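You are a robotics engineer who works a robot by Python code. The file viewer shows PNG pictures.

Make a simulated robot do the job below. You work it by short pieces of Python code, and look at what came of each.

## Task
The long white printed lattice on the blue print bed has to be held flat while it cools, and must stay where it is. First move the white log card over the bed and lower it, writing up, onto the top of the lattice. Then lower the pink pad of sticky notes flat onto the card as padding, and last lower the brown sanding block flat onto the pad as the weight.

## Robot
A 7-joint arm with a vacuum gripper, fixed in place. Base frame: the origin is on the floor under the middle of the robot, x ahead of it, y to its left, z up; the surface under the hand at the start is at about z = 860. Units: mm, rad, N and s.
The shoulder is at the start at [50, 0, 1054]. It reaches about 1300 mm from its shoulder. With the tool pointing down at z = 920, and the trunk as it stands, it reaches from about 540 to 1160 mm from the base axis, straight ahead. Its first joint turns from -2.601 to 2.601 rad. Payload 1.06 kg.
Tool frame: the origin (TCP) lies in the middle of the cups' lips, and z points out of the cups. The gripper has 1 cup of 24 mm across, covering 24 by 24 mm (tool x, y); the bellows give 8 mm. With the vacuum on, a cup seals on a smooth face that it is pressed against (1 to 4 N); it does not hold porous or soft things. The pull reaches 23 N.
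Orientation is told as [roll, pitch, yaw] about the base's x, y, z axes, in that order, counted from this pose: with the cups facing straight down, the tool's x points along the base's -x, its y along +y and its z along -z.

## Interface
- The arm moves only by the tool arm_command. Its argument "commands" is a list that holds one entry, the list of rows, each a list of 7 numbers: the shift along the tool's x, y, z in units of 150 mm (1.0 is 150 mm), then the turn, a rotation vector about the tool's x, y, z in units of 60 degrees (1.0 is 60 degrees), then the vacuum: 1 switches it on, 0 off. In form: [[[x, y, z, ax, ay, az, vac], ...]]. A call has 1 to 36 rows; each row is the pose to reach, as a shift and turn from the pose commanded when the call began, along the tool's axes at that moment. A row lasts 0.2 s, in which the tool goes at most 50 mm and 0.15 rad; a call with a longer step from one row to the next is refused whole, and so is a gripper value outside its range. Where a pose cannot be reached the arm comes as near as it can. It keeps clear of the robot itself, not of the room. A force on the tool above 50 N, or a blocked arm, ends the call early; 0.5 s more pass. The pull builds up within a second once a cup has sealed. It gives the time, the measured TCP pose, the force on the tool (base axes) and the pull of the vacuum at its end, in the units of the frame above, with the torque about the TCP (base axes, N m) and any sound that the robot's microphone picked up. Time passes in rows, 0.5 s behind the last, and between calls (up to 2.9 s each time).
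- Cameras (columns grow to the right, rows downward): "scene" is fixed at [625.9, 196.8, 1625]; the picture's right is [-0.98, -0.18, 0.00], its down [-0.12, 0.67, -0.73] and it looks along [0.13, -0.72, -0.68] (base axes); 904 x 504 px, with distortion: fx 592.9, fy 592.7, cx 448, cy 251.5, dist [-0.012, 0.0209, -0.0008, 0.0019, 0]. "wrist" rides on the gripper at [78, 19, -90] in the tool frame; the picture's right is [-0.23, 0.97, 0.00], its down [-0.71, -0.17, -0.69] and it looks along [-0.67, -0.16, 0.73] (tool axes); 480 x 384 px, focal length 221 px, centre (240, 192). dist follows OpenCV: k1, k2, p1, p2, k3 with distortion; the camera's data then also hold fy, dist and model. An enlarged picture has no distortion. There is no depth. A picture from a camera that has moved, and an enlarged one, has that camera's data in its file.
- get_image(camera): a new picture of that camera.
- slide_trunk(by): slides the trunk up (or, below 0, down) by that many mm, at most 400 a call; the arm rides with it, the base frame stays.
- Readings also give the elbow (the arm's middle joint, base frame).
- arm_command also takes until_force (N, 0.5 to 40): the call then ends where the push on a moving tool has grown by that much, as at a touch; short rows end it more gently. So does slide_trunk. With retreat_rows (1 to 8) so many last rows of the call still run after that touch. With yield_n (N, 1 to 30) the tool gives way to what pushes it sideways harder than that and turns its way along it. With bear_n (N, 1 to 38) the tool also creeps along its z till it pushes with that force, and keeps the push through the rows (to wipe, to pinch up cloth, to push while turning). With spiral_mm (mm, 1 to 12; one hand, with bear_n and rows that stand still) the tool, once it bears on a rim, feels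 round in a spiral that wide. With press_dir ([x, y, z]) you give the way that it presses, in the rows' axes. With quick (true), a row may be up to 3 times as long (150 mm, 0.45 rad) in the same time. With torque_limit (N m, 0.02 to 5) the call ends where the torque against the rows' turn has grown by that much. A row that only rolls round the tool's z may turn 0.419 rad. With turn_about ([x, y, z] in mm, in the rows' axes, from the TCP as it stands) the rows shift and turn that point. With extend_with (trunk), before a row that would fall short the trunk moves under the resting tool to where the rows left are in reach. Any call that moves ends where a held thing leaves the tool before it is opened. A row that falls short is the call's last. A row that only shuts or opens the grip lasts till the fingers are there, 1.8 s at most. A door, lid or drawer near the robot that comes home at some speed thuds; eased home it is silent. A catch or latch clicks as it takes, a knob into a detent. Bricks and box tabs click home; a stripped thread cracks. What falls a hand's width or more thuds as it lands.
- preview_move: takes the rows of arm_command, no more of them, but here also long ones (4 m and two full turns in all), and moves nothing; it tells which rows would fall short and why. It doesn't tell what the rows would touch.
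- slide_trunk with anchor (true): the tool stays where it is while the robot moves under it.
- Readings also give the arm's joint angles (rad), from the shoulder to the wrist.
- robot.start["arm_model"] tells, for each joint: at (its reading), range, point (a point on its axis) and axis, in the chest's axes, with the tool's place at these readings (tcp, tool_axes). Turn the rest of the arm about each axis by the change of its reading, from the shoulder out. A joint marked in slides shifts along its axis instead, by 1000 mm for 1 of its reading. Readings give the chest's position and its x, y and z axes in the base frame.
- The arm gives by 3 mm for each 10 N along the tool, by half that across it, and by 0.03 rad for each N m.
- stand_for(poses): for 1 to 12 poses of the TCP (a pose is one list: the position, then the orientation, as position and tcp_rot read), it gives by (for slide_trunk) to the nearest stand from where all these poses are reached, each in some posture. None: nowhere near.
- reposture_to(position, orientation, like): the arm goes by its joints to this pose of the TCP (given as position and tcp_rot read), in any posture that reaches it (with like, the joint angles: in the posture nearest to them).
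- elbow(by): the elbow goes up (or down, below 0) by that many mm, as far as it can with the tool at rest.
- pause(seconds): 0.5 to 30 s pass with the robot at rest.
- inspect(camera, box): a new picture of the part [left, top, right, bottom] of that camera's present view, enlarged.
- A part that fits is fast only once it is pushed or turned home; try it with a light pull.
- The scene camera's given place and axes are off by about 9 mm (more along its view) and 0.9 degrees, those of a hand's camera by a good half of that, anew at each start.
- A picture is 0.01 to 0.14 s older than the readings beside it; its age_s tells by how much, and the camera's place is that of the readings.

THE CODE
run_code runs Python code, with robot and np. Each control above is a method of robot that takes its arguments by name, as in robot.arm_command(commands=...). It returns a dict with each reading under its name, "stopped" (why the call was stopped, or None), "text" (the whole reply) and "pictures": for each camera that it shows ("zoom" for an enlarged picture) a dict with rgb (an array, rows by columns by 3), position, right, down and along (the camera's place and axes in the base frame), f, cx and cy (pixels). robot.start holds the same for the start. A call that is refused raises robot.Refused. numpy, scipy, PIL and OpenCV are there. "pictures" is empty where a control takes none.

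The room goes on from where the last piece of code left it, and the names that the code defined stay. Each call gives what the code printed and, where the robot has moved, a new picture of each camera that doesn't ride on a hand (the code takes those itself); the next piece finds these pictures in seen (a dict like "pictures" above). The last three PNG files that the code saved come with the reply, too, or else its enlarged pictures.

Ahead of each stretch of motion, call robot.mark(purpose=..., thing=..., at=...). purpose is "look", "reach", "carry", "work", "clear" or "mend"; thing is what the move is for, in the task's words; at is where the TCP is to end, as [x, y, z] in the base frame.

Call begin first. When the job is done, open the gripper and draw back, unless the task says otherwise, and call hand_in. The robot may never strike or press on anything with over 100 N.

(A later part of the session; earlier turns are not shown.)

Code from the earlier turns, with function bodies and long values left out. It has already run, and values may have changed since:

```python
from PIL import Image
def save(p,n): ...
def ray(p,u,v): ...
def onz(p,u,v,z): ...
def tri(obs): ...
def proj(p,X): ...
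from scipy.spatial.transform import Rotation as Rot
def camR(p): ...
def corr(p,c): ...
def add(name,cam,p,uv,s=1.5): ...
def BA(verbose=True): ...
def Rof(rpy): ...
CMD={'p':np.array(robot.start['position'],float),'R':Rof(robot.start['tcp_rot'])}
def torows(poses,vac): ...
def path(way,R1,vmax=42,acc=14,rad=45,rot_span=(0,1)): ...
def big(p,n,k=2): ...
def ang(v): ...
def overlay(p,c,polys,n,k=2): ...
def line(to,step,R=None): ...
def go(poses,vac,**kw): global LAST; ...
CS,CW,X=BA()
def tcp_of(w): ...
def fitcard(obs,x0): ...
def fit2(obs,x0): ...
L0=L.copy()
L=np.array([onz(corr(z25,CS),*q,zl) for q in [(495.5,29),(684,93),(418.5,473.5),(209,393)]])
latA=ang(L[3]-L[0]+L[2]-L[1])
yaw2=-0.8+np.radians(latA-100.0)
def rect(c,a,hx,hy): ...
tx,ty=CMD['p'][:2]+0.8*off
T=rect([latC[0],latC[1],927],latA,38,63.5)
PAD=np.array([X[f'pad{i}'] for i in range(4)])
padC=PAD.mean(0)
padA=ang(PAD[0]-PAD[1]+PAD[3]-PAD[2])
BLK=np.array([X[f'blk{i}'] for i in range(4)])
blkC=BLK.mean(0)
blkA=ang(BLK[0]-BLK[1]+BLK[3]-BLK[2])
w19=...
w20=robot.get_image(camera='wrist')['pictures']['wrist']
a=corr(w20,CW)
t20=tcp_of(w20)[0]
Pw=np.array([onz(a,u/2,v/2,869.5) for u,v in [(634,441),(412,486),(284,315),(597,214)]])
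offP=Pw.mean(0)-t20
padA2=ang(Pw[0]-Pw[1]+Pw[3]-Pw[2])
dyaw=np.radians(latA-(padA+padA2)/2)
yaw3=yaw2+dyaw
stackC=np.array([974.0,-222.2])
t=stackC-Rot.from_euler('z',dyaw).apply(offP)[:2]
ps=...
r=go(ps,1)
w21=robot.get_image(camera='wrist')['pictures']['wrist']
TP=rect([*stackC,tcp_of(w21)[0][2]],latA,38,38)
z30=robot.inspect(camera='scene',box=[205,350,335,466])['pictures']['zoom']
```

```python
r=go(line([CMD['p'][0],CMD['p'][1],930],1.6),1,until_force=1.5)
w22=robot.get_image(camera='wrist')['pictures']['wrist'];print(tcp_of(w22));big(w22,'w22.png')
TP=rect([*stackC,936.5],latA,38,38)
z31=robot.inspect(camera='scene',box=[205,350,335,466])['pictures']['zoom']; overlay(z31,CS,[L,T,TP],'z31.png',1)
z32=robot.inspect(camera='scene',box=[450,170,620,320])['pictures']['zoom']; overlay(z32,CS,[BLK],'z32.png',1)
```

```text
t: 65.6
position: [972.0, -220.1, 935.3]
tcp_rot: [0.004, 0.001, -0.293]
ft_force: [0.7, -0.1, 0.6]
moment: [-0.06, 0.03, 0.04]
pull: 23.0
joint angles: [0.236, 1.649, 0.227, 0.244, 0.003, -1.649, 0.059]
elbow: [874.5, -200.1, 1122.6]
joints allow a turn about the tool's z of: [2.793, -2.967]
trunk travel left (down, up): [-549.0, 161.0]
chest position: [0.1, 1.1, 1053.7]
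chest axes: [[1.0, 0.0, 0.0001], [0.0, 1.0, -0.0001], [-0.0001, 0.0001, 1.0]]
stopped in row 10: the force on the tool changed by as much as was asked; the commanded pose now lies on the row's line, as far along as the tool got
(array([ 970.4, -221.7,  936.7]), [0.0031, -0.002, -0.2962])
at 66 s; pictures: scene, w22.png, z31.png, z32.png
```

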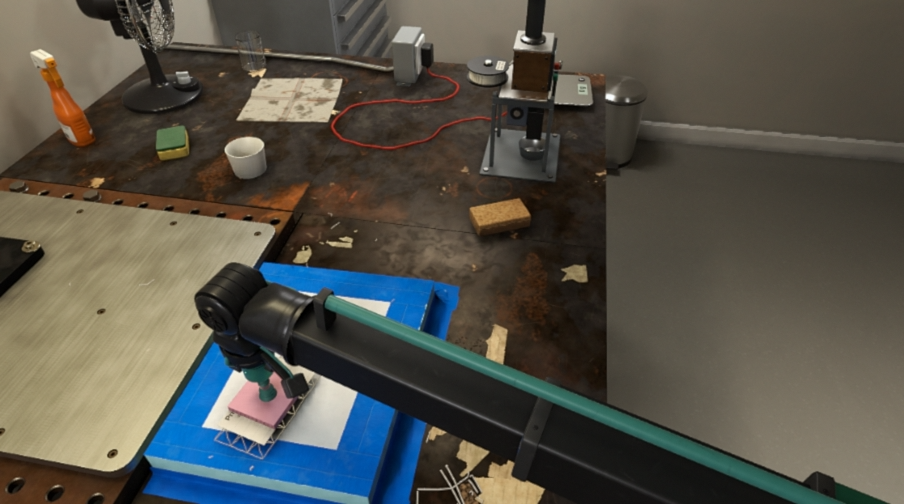

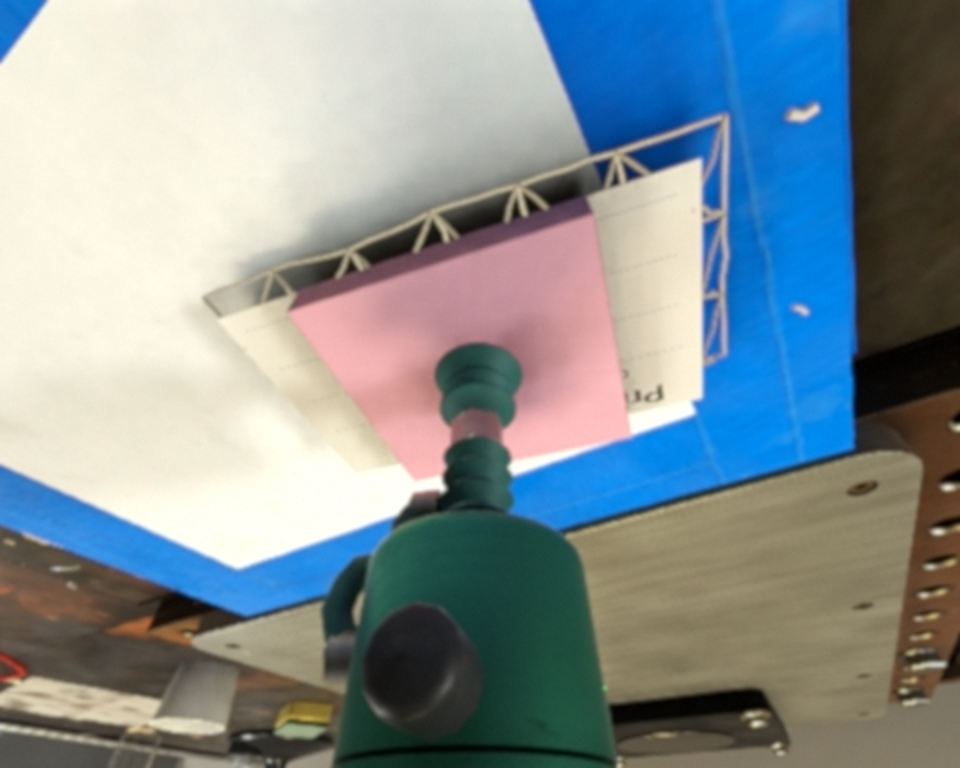

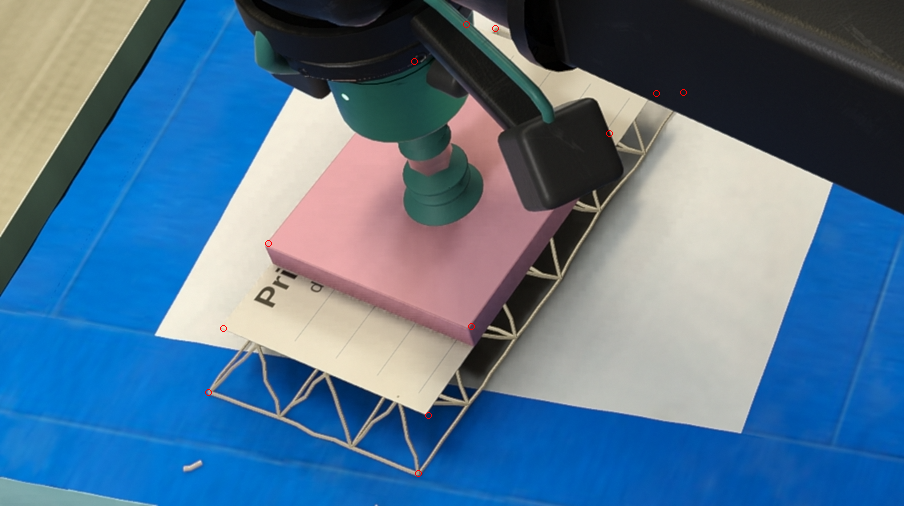

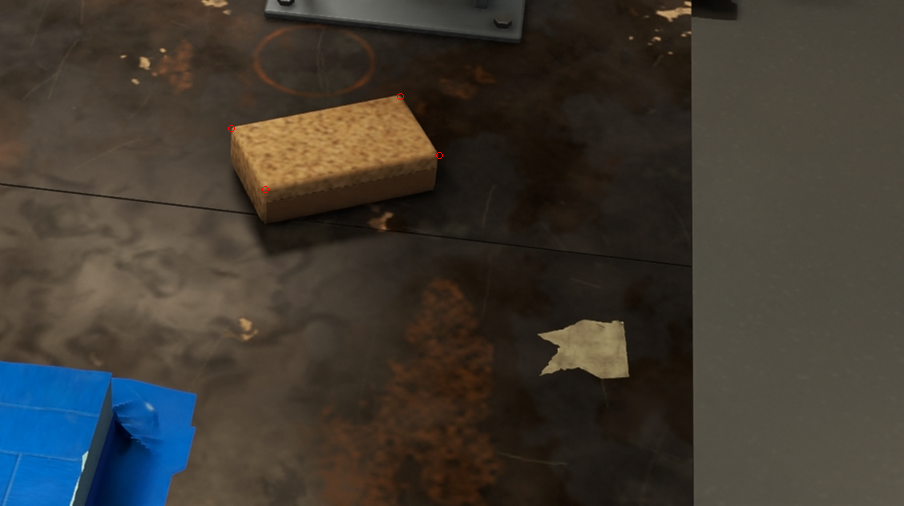

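```python
robot.mark(purpose='clear',thing='pink pad of sticky notes',at=[float(v) for v in CMD['p']])
r=go([(CMD['p'],CMD['R'])],0)
if r['pull']<0.6:
    robot.mark(purpose='reach',thing='brown sanding block',at=[712.3,-743.3,889.])
    ps=path([[CMD['p'][0],CMD['p'][1],990],[712.3,-743.3,970],[712.3,-743.3,904]],CMD['R'],vmax=40,acc=8,rad=45)
    r=go(ps,0)
    w23=robot.get_image(camera='wrist')['pictures']['wrist'];print(tcp_of(w23));overlay(w23,CW,[BLK],'w23.png')
    z33=robot.inspect(camera='scene',box=[205,350,335,466])['pictures']['zoom']; overlay(z33,CS,[L,T,TP],'z33.png',1)
    z34=robot.inspect(camera='scene',box=[450,170,550,250])['pictures']['zoom']; overlay(z34,CS,[BLK],'z34.png',1)
```

```text
t: 66.4
position: [972.1, -220.0, 935.5]
tcp_rot: [0.004, 0.001, -0.293]
ft_force: [1.1, -1.0, 1.1]
mean force: [0.08, -0.02, 0.31]
moment: [0.01, 0.05, -0.01]
pull: 0.0
joint angles: [0.236, 1.649, 0.227, 0.244, 0.003, -1.649, 0.059]
elbow: [874.5, -200.1, 1122.6]
joints allow a turn about the tool's z of: [2.793, -2.967]
trunk travel left (down, up): [-549.0, 161.0]
chest position: [0.2, 1.0, 1053.7]
chest axes: [[1.0, 0.0, 0.0], [0.0, 1.0, 0.0], [0.0, 0.0, 1.0]]
t: 71.2
position: [710.1, -741.0, 904.2]
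tcp_rot: [0.004, 0.001, -0.293]
ft_force: [0.4, -0.7, -0.7]
moment: [0.02, 0.01, 0.01]
pull: 0.2
joint angles: [0.843, 1.613, 0.25, 0.264, 0.003, -1.614, -0.55]
elbow: [643.6, -669.9, 1089.0]
joints allow a turn about the tool's z of: [3.491, -2.443]
trunk travel left (down, up): [-549.0, 161.0]
chest position: [0.2, 0.9, 1053.7]
chest axes: [[1.0, 0.0, 0.0], [0.0, 1.0, 0.0001], [0.0, -0.0001, 1.0]]
(array([ 710.7, -742.2,  901.9]), [0.0025, -0.0021, -0.2937])
at 71 s; pictures: scene, w23.png, z33.png, z34.png
```

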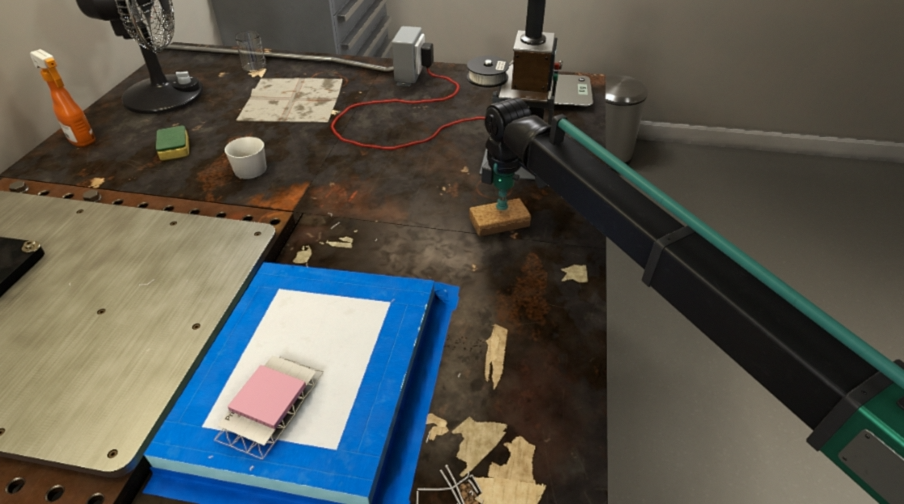

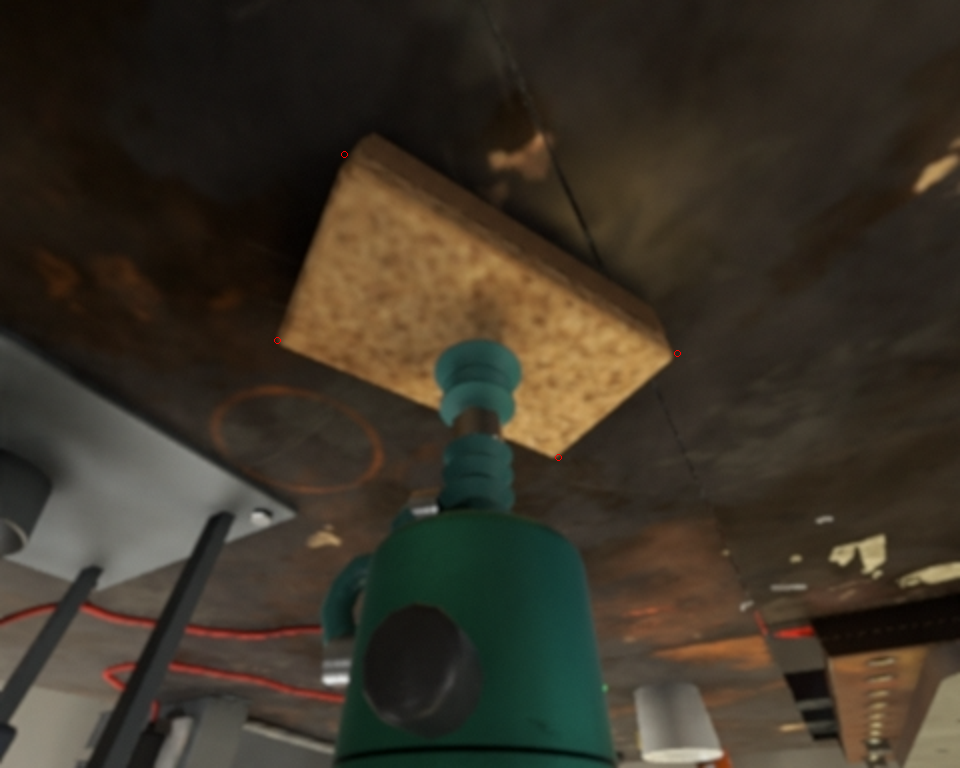

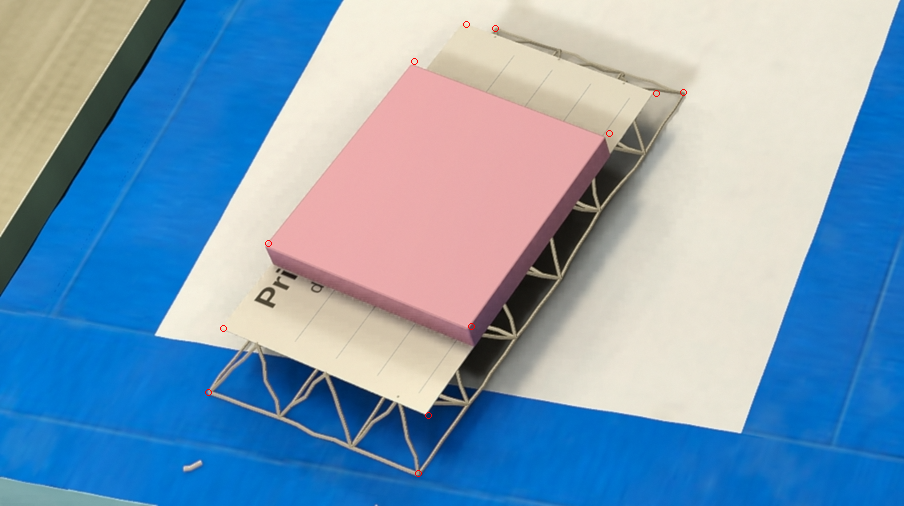

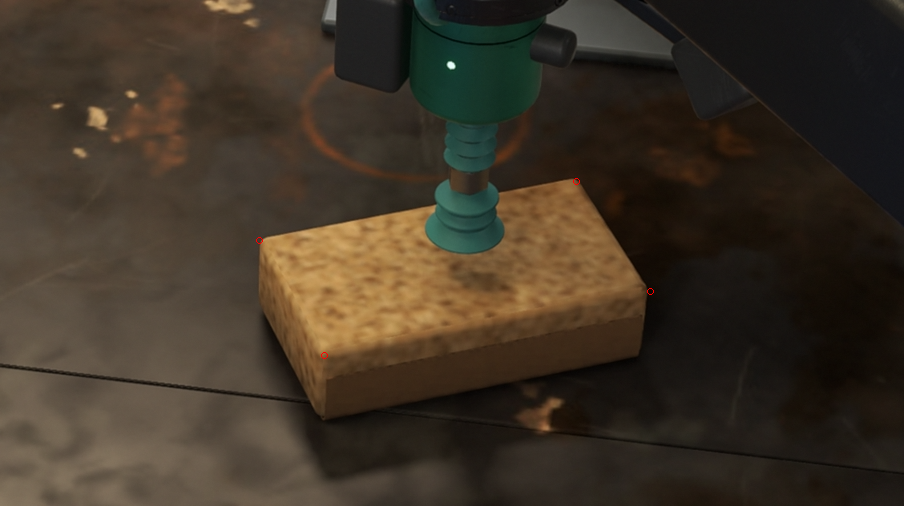

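```python
robot.mark(purpose='reach',thing='brown sanding block',at=[714.,-743.7,887.])
ps=[(np.array([714,-743.7,z]),CMD['R']) for z in np.arange(901.5,879,-2.5)]
r=go(ps,0,until_force=2.0)
CMD['p']=np.array([714,-743.7,CMD['p'][2]])
r=go([(CMD['p'],CMD['R'])],1)
w24=robot.get_image(camera='wrist')['pictures']['wrist'];print(tcp_of(w24));overlay(w24,CW,[BLK],'w24.png')
z35=robot.inspect(camera='scene',box=[450,170,550,250])['pictures']['zoom']; overlay(z35,CS,[BLK,[blkC]],'z35.png',1)
```

```text
t: 73.5
position: [712.1, -741.5, 886.9]
tcp_rot: [0.004, 0.001, -0.293]
ft_force: [0.9, -0.2, 1.7]
moment: [-0.01, 0.02, -0.04]
pull: 0.2
joint angles: [0.841, 1.597, 0.251, 0.265, 0.003, -1.599, -0.548]
elbow: [644.6, -666.6, 1077.2]
joints allow a turn about the tool's z of: [3.491, -2.443]
trunk travel left (down, up): [-550.0, 160.0]
chest position: [0.1, 1.0, 1053.7]
chest axes: [[1.0, 0.0, 0.0001], [0.0, 1.0, -0.0001], [-0.0001, 0.0001, 1.0]]
stopped in row 9: the force on the tool changed by as much as was asked; the commanded pose now lies on the row's line, as far along as the tool got
t: 74.3
position: [712.1, -741.5, 887.1]
tcp_rot: [0.004, 0.001, -0.293]
ft_force: [-0.4, 0.2, 0.5]
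mean force: [0.53, 0.19, 1.24]
moment: [0.01, -0.01, 0.0]
pull: 23.1
joint angles: [0.841, 1.597, 0.251, 0.265, 0.003, -1.599, -0.548]
elbow: [644.6, -666.6, 1077.2]
joints allow a turn about the tool's z of: [3.491, -2.443]
trunk travel left (down, up): [-550.0, 160.0]
chest position: [0.1, 1.1, 1053.7]
chest axes: [[1.0, 0.0, 0.0001], [0.0, 1.0, -0.0001], [-0.0001, 0.0001, 1.0]]
(array([ 711.4, -741.6,  887.3]), [0.0013, -0.0019, -0.2936])
at 74 s; pictures: scene, w24.png, z35.png
```

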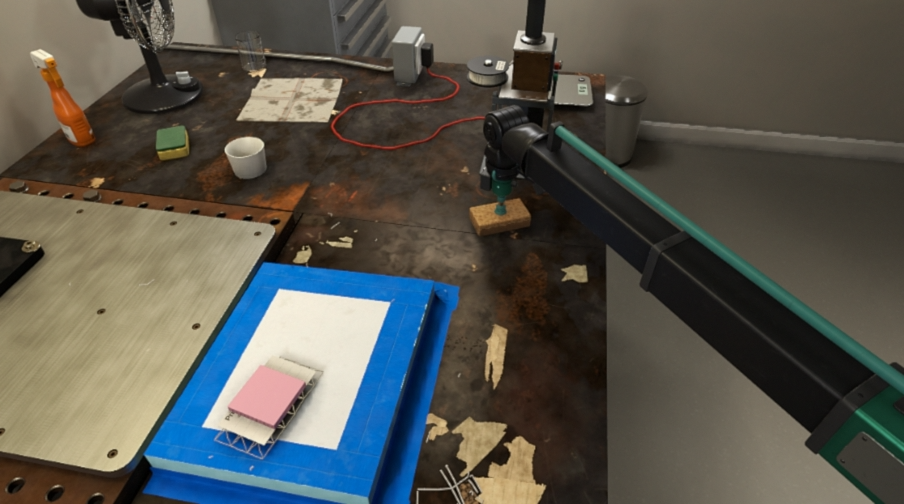

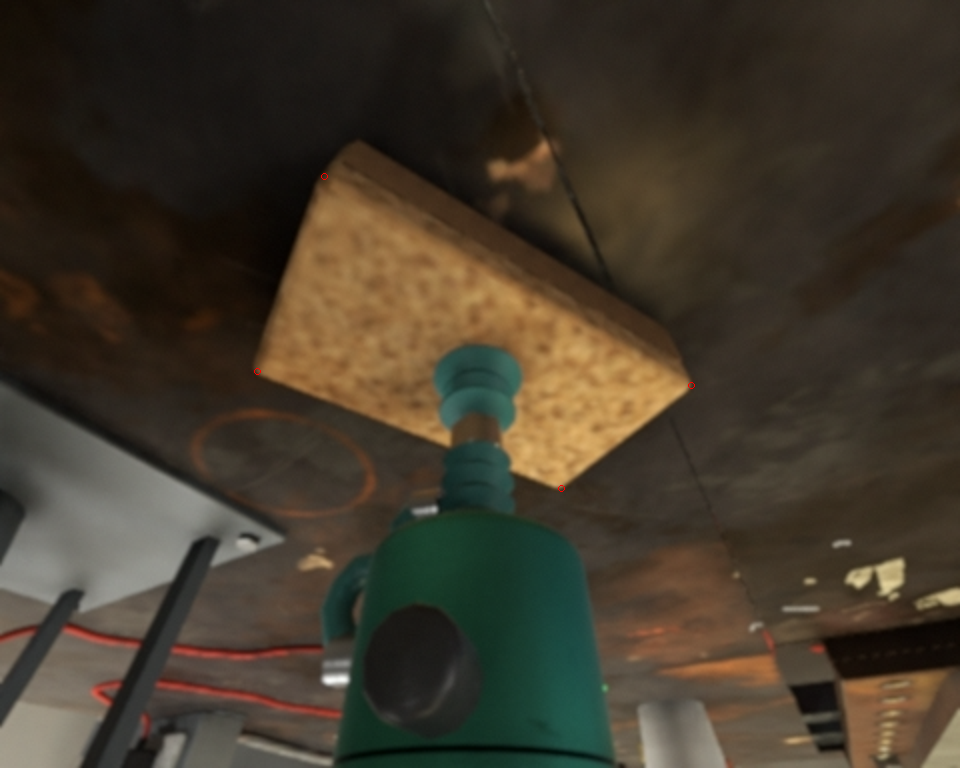

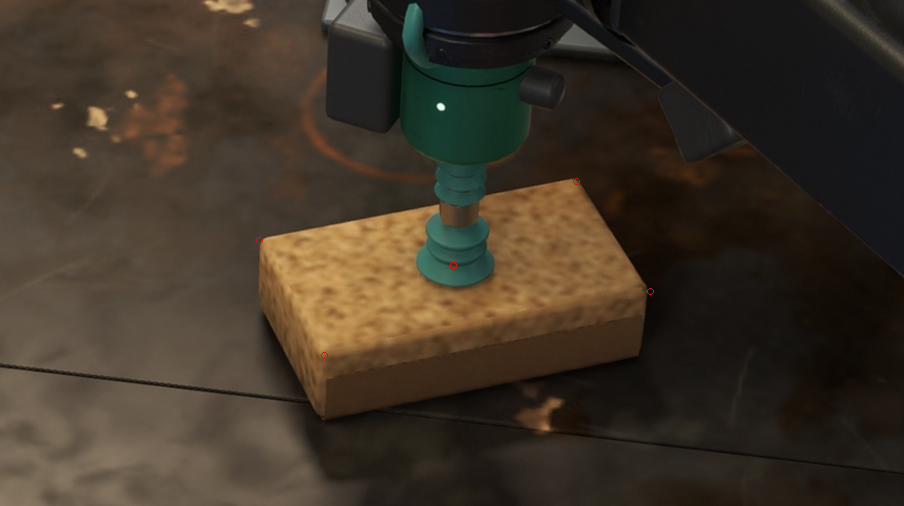

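```python
dyaw=np.radians(latA-blkA);yaw4=yaw3+dyaw
t=np.array([974.0,-221.5])-Rot.from_euler('z',dyaw).apply([1.0,-1.5,0])[:2];print(t)
robot.mark(purpose='carry',thing='brown sanding block',at=[float(t[0]),float(t[1]),966.])
ps=path([[CMD['p'][0],CMD['p'][1],1005],[t[0],t[1],1028],[t[0],t[1],979]],Rof([0,0,yaw4]),vmax=38,acc=7,rad=50,rot_span=(0.08,0.85))
r=go(ps,1)
w25=robot.get_image(camera='wrist')['pictures']['wrist'];print(tcp_of(w25))
TB=rect([974,-221.5,tcp_of(w25)[0][2]-2],latA,30,54.5)
overlay(w25,CW,[TP,TB],'w25.png')
z36=robot.inspect(camera='scene',box=[205,350,335,466])['pictures']['zoom']; overlay(z36,CS,[L,TP,TB],'z36.png',1)
```

```text
[ 972.2 -221.3]
t: 79.7
position: [972.7, -219.3, 978.0]
tcp_rot: [0.005, 0.004, 0.591]
ft_force: [0.2, 0.2, -0.8]
moment: [0.01, 0.0, -0.02]
pull: 22.7
joint angles: [0.234, 1.693, 0.232, 0.244, 0.0, -1.7, -0.824]
elbow: [876.0, -200.0, 1160.0]
joints allow a turn about the tool's z of: [3.84, -2.094]
trunk travel left (down, up): [-550.0, 160.0]
chest position: [0.2, 1.1, 1053.7]
chest axes: [[1.0, 0.0, 0.0], [0.0, 1.0, -0.0001], [0.0, 0.0001, 1.0]]
(array([ 973.1, -220.1,  977.9]), [0.0035, 0.0014, 0.5901])
at 80 s; pictures: scene, w25.png, z36.png
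```

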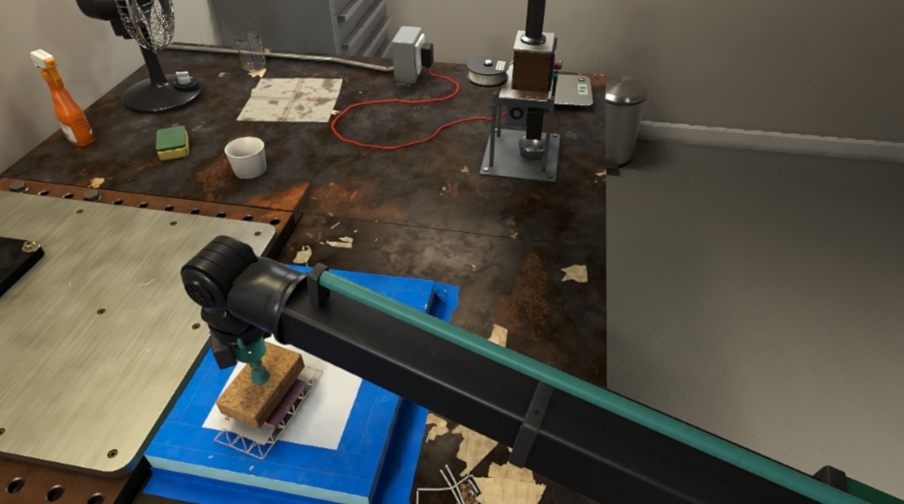

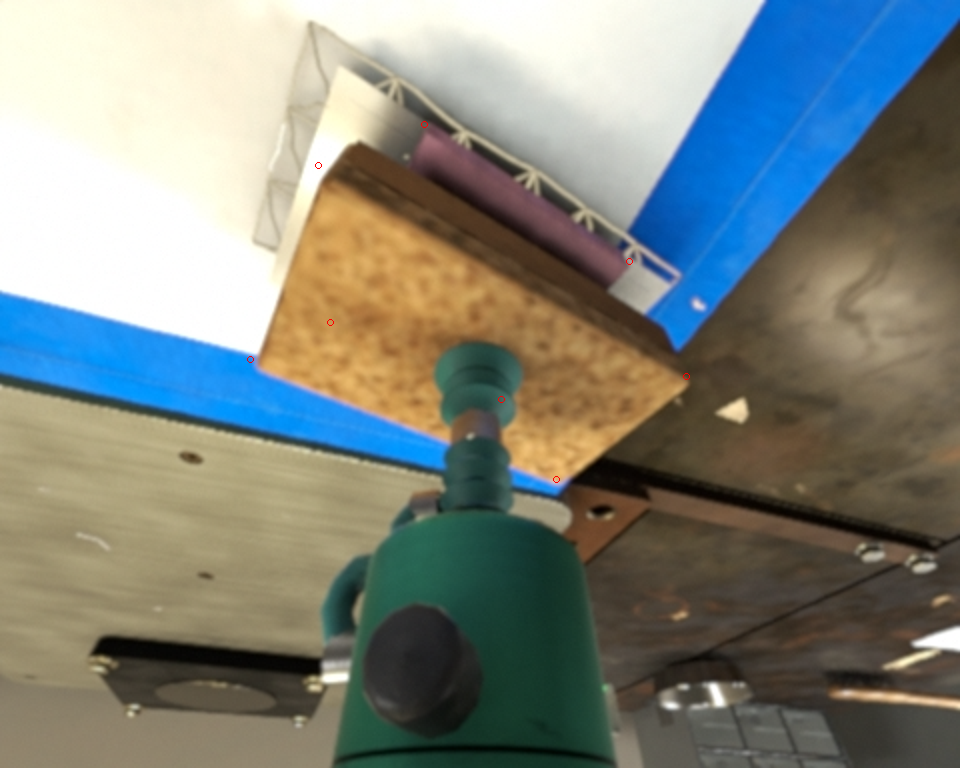

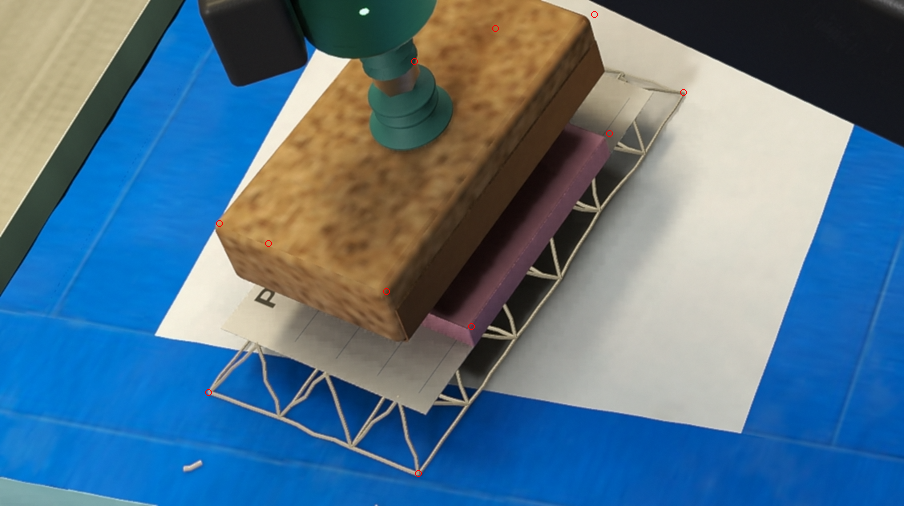

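```python
r=go(line([CMD['p'][0],CMD['p'][1],959],1.7),1,until_force=1.6)
w26=robot.get_image(camera='wrist')['pictures']['wrist'];print(tcp_of(w26));big(w26,'w26.png')
TB=rect([974,-221.5,964],latA,30,54.5)
z37=robot.inspect(camera='scene',box=[205,350,335,466])['pictures']['zoom']; overlay(z37,CS,[L,TP,TB],'z37.png',1)
```

```text
t: 82.1
position: [972.1, -220.2, 966.7]
tcp_rot: [0.003, 0.004, 0.591]
ft_force: [0.1, 0.0, 0.1]
moment: [0.0, -0.01, -0.02]
pull: 22.2
joint angles: [0.234, 1.681, 0.232, 0.244, 0.0, -1.686, -0.826]
elbow: [877.6, -197.4, 1146.7]
joints allow a turn about the tool's z of: [3.84, -2.094]
trunk travel left (down, up): [-549.0, 161.0]
chest position: [0.1, 1.0, 1053.7]
chest axes: [[1.0, 0.0, 0.0001], [0.0, 1.0, 0.0], [-0.0001, 0.0, 1.0]]
stopped in row 10: the force on the tool changed by as much as was asked; the commanded pose now lies on the row's line, as far along as the tool got
(array([ 972.5, -220.6,  966.6]), [0.0063, 0.0029, 0.5895])
at 82 s; pictures: scene, w26.png, z37.png
```

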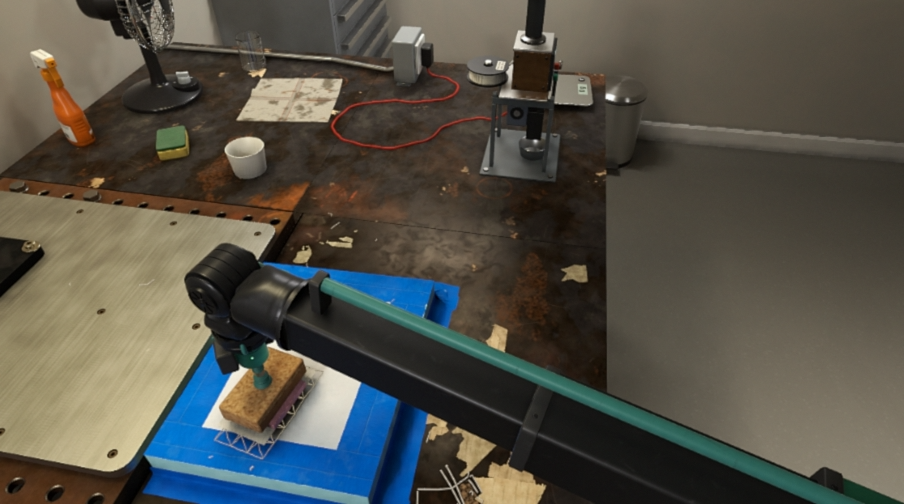

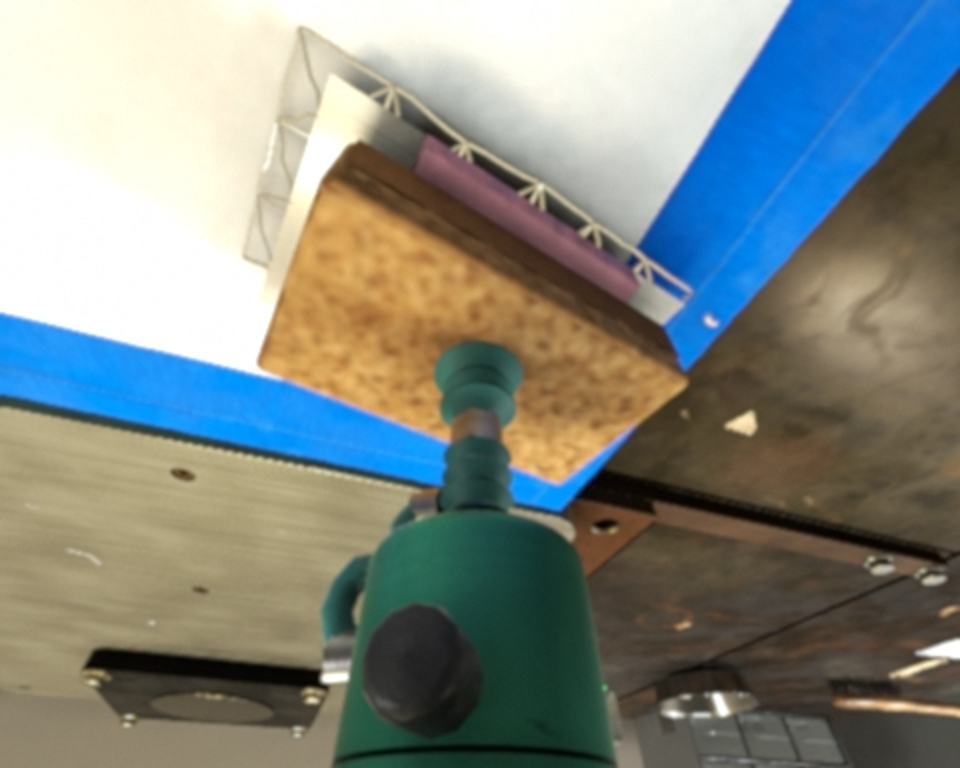

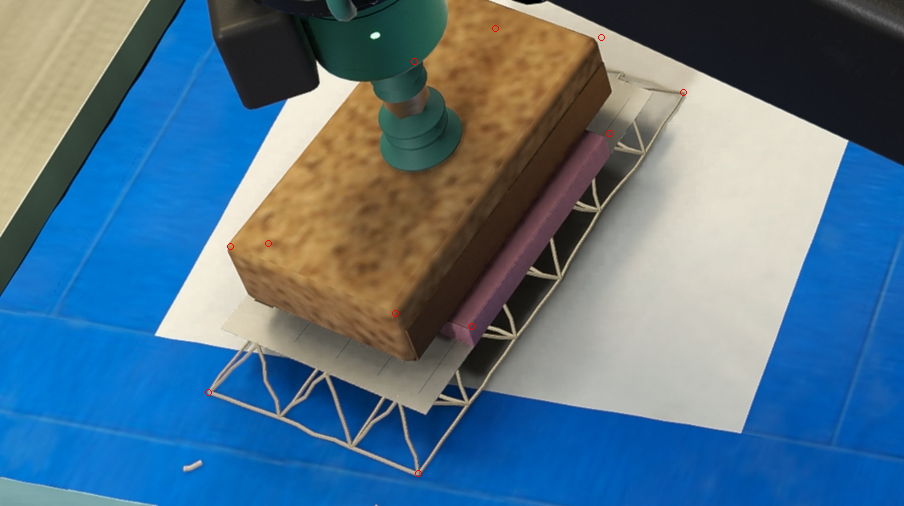

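```python
robot.mark(purpose='clear',thing='brown sanding block',at=[900.,-310.,1120.])
r=go([(CMD['p'],CMD['R'])],0)
if r['pull']<0.6:
    r=go(path([[CMD['p'][0],CMD['p'][1],1050],[900,-310,1120]],CMD['R'],vmax=36,acc=7,rad=45),0)
    w27=robot.get_image(camera='wrist')['pictures']['wrist']
    u,v=proj(corr(w27,CW),[974,-221.5,935]);print(u,v)
    u=int(np.clip(u,85,395));v=int(np.clip(v,68,316))
    wz27=robot.inspect(camera='wrist',box=[u-85,v-68,u+85,v+68])['pictures']['zoom'];big(wz27,'wz27.png')
    z38=robot.inspect(camera='scene',box=[195,335,345,470])['pictures']['zoom']; overlay(z38,CS,[L0[1:]],'z38.png',1)
    sN=robot.get_image(camera='scene')['pictures']['scene']
    Image.blend(Image.fromarray(np.asarray(robot.start['pictures']['scene']['rgb']).astype(np.uint8)),Image.fromarray(np.asarray(sN['rgb']).astype(np.uint8)),0.5).save('blend.png')
    print(np.linalg.norm(L-L0,axis=1))
```

```text
t: 82.9
position: [972.0, -220.2, 966.9]
tcp_rot: [0.003, 0.004, 0.591]
ft_force: [-0.6, 0.5, 0.5]
mean force: [0.25, -0.03, 0.41]
moment: [-0.01, 0.0, -0.01]
pull: 0.1
joint angles: [0.234, 1.681, 0.232, 0.244, 0.0, -1.686, -0.826]
elbow: [877.6, -197.4, 1146.7]
joints allow a turn about the tool's z of: [3.84, -2.094]
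trunk travel left (down, up): [-549.0, 161.0]
chest position: [0.1, 1.0, 1053.7]
chest axes: [[1.0, 0.0, 0.0001], [0.0, 1.0, 0.0], [-0.0001, 0.0, 1.0]]
t: 85.5
position: [901.0, -307.9, 1120.4]
tcp_rot: [0.006, 0.004, 0.59]
ft_force: [0.2, 0.2, -1.0]
moment: [-0.03, -0.02, -0.01]
pull: 0.1
joint angles: [0.347, 1.85, 0.225, 0.237, 0.0, -1.855, -0.937]
elbow: [811.7, -274.4, 1286.5]
joints allow a turn about the tool's z of: [3.84, -1.92]
trunk travel left (down, up): [-549.0, 161.0]
chest position: [0.2, 1.0, 1053.7]
chest axes: [[1.0, 0.0, 0.0], [0.0, 1.0, 0.0], [0.0, 0.0, 1.0]]
277.3720091114498 153.87684374538395
[1.2 0.7 1.6 1.7]
at 86 s; pictures: scene, wz27.png, z38.png, blend.png
```

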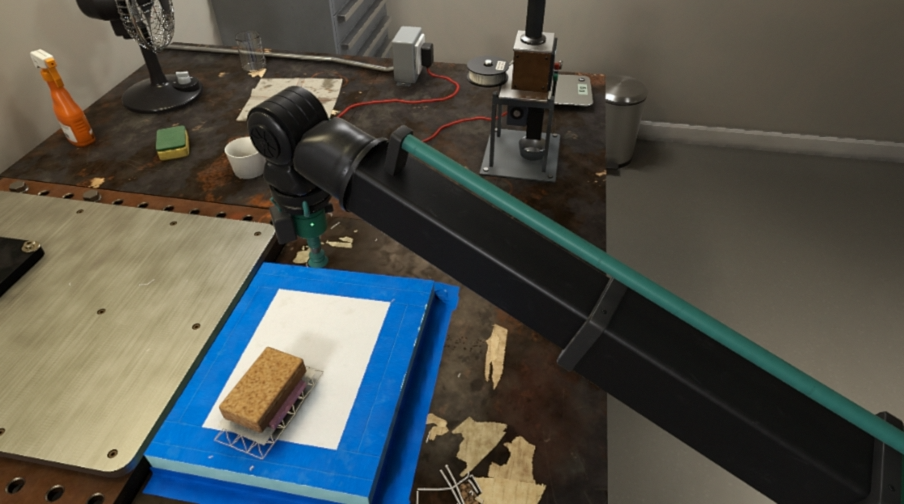

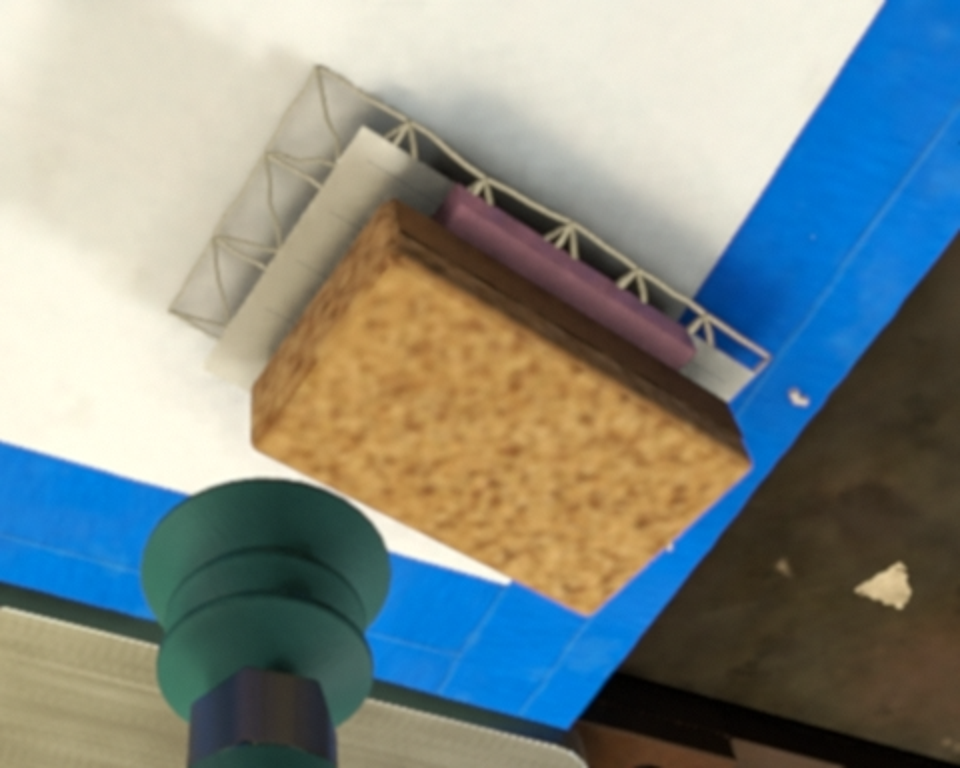

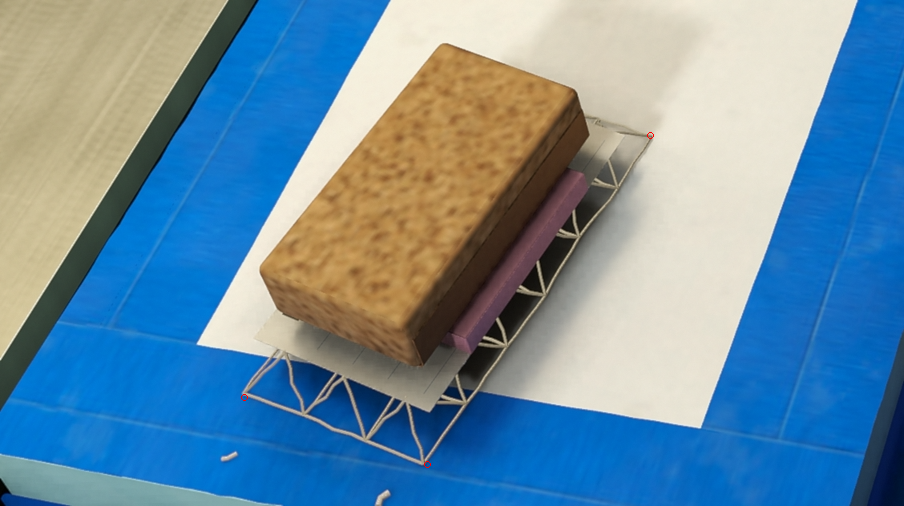

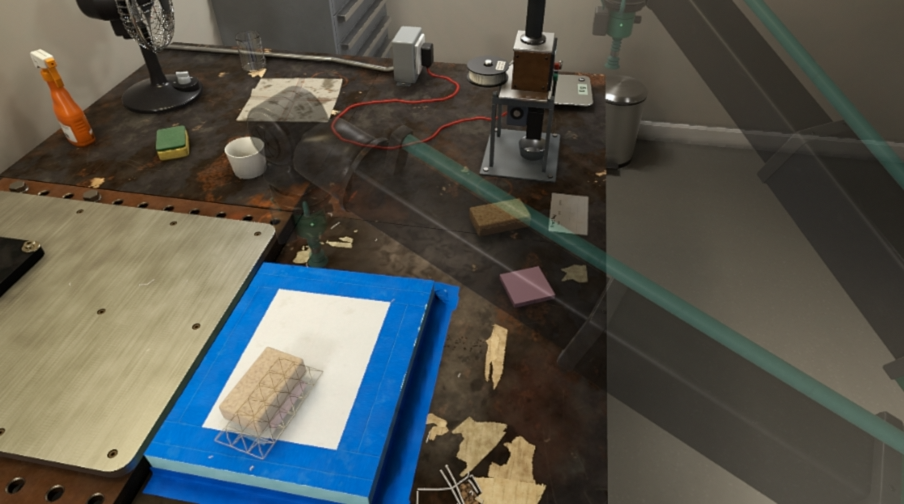

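Request:
hand_in()

```text
Handed in.
```

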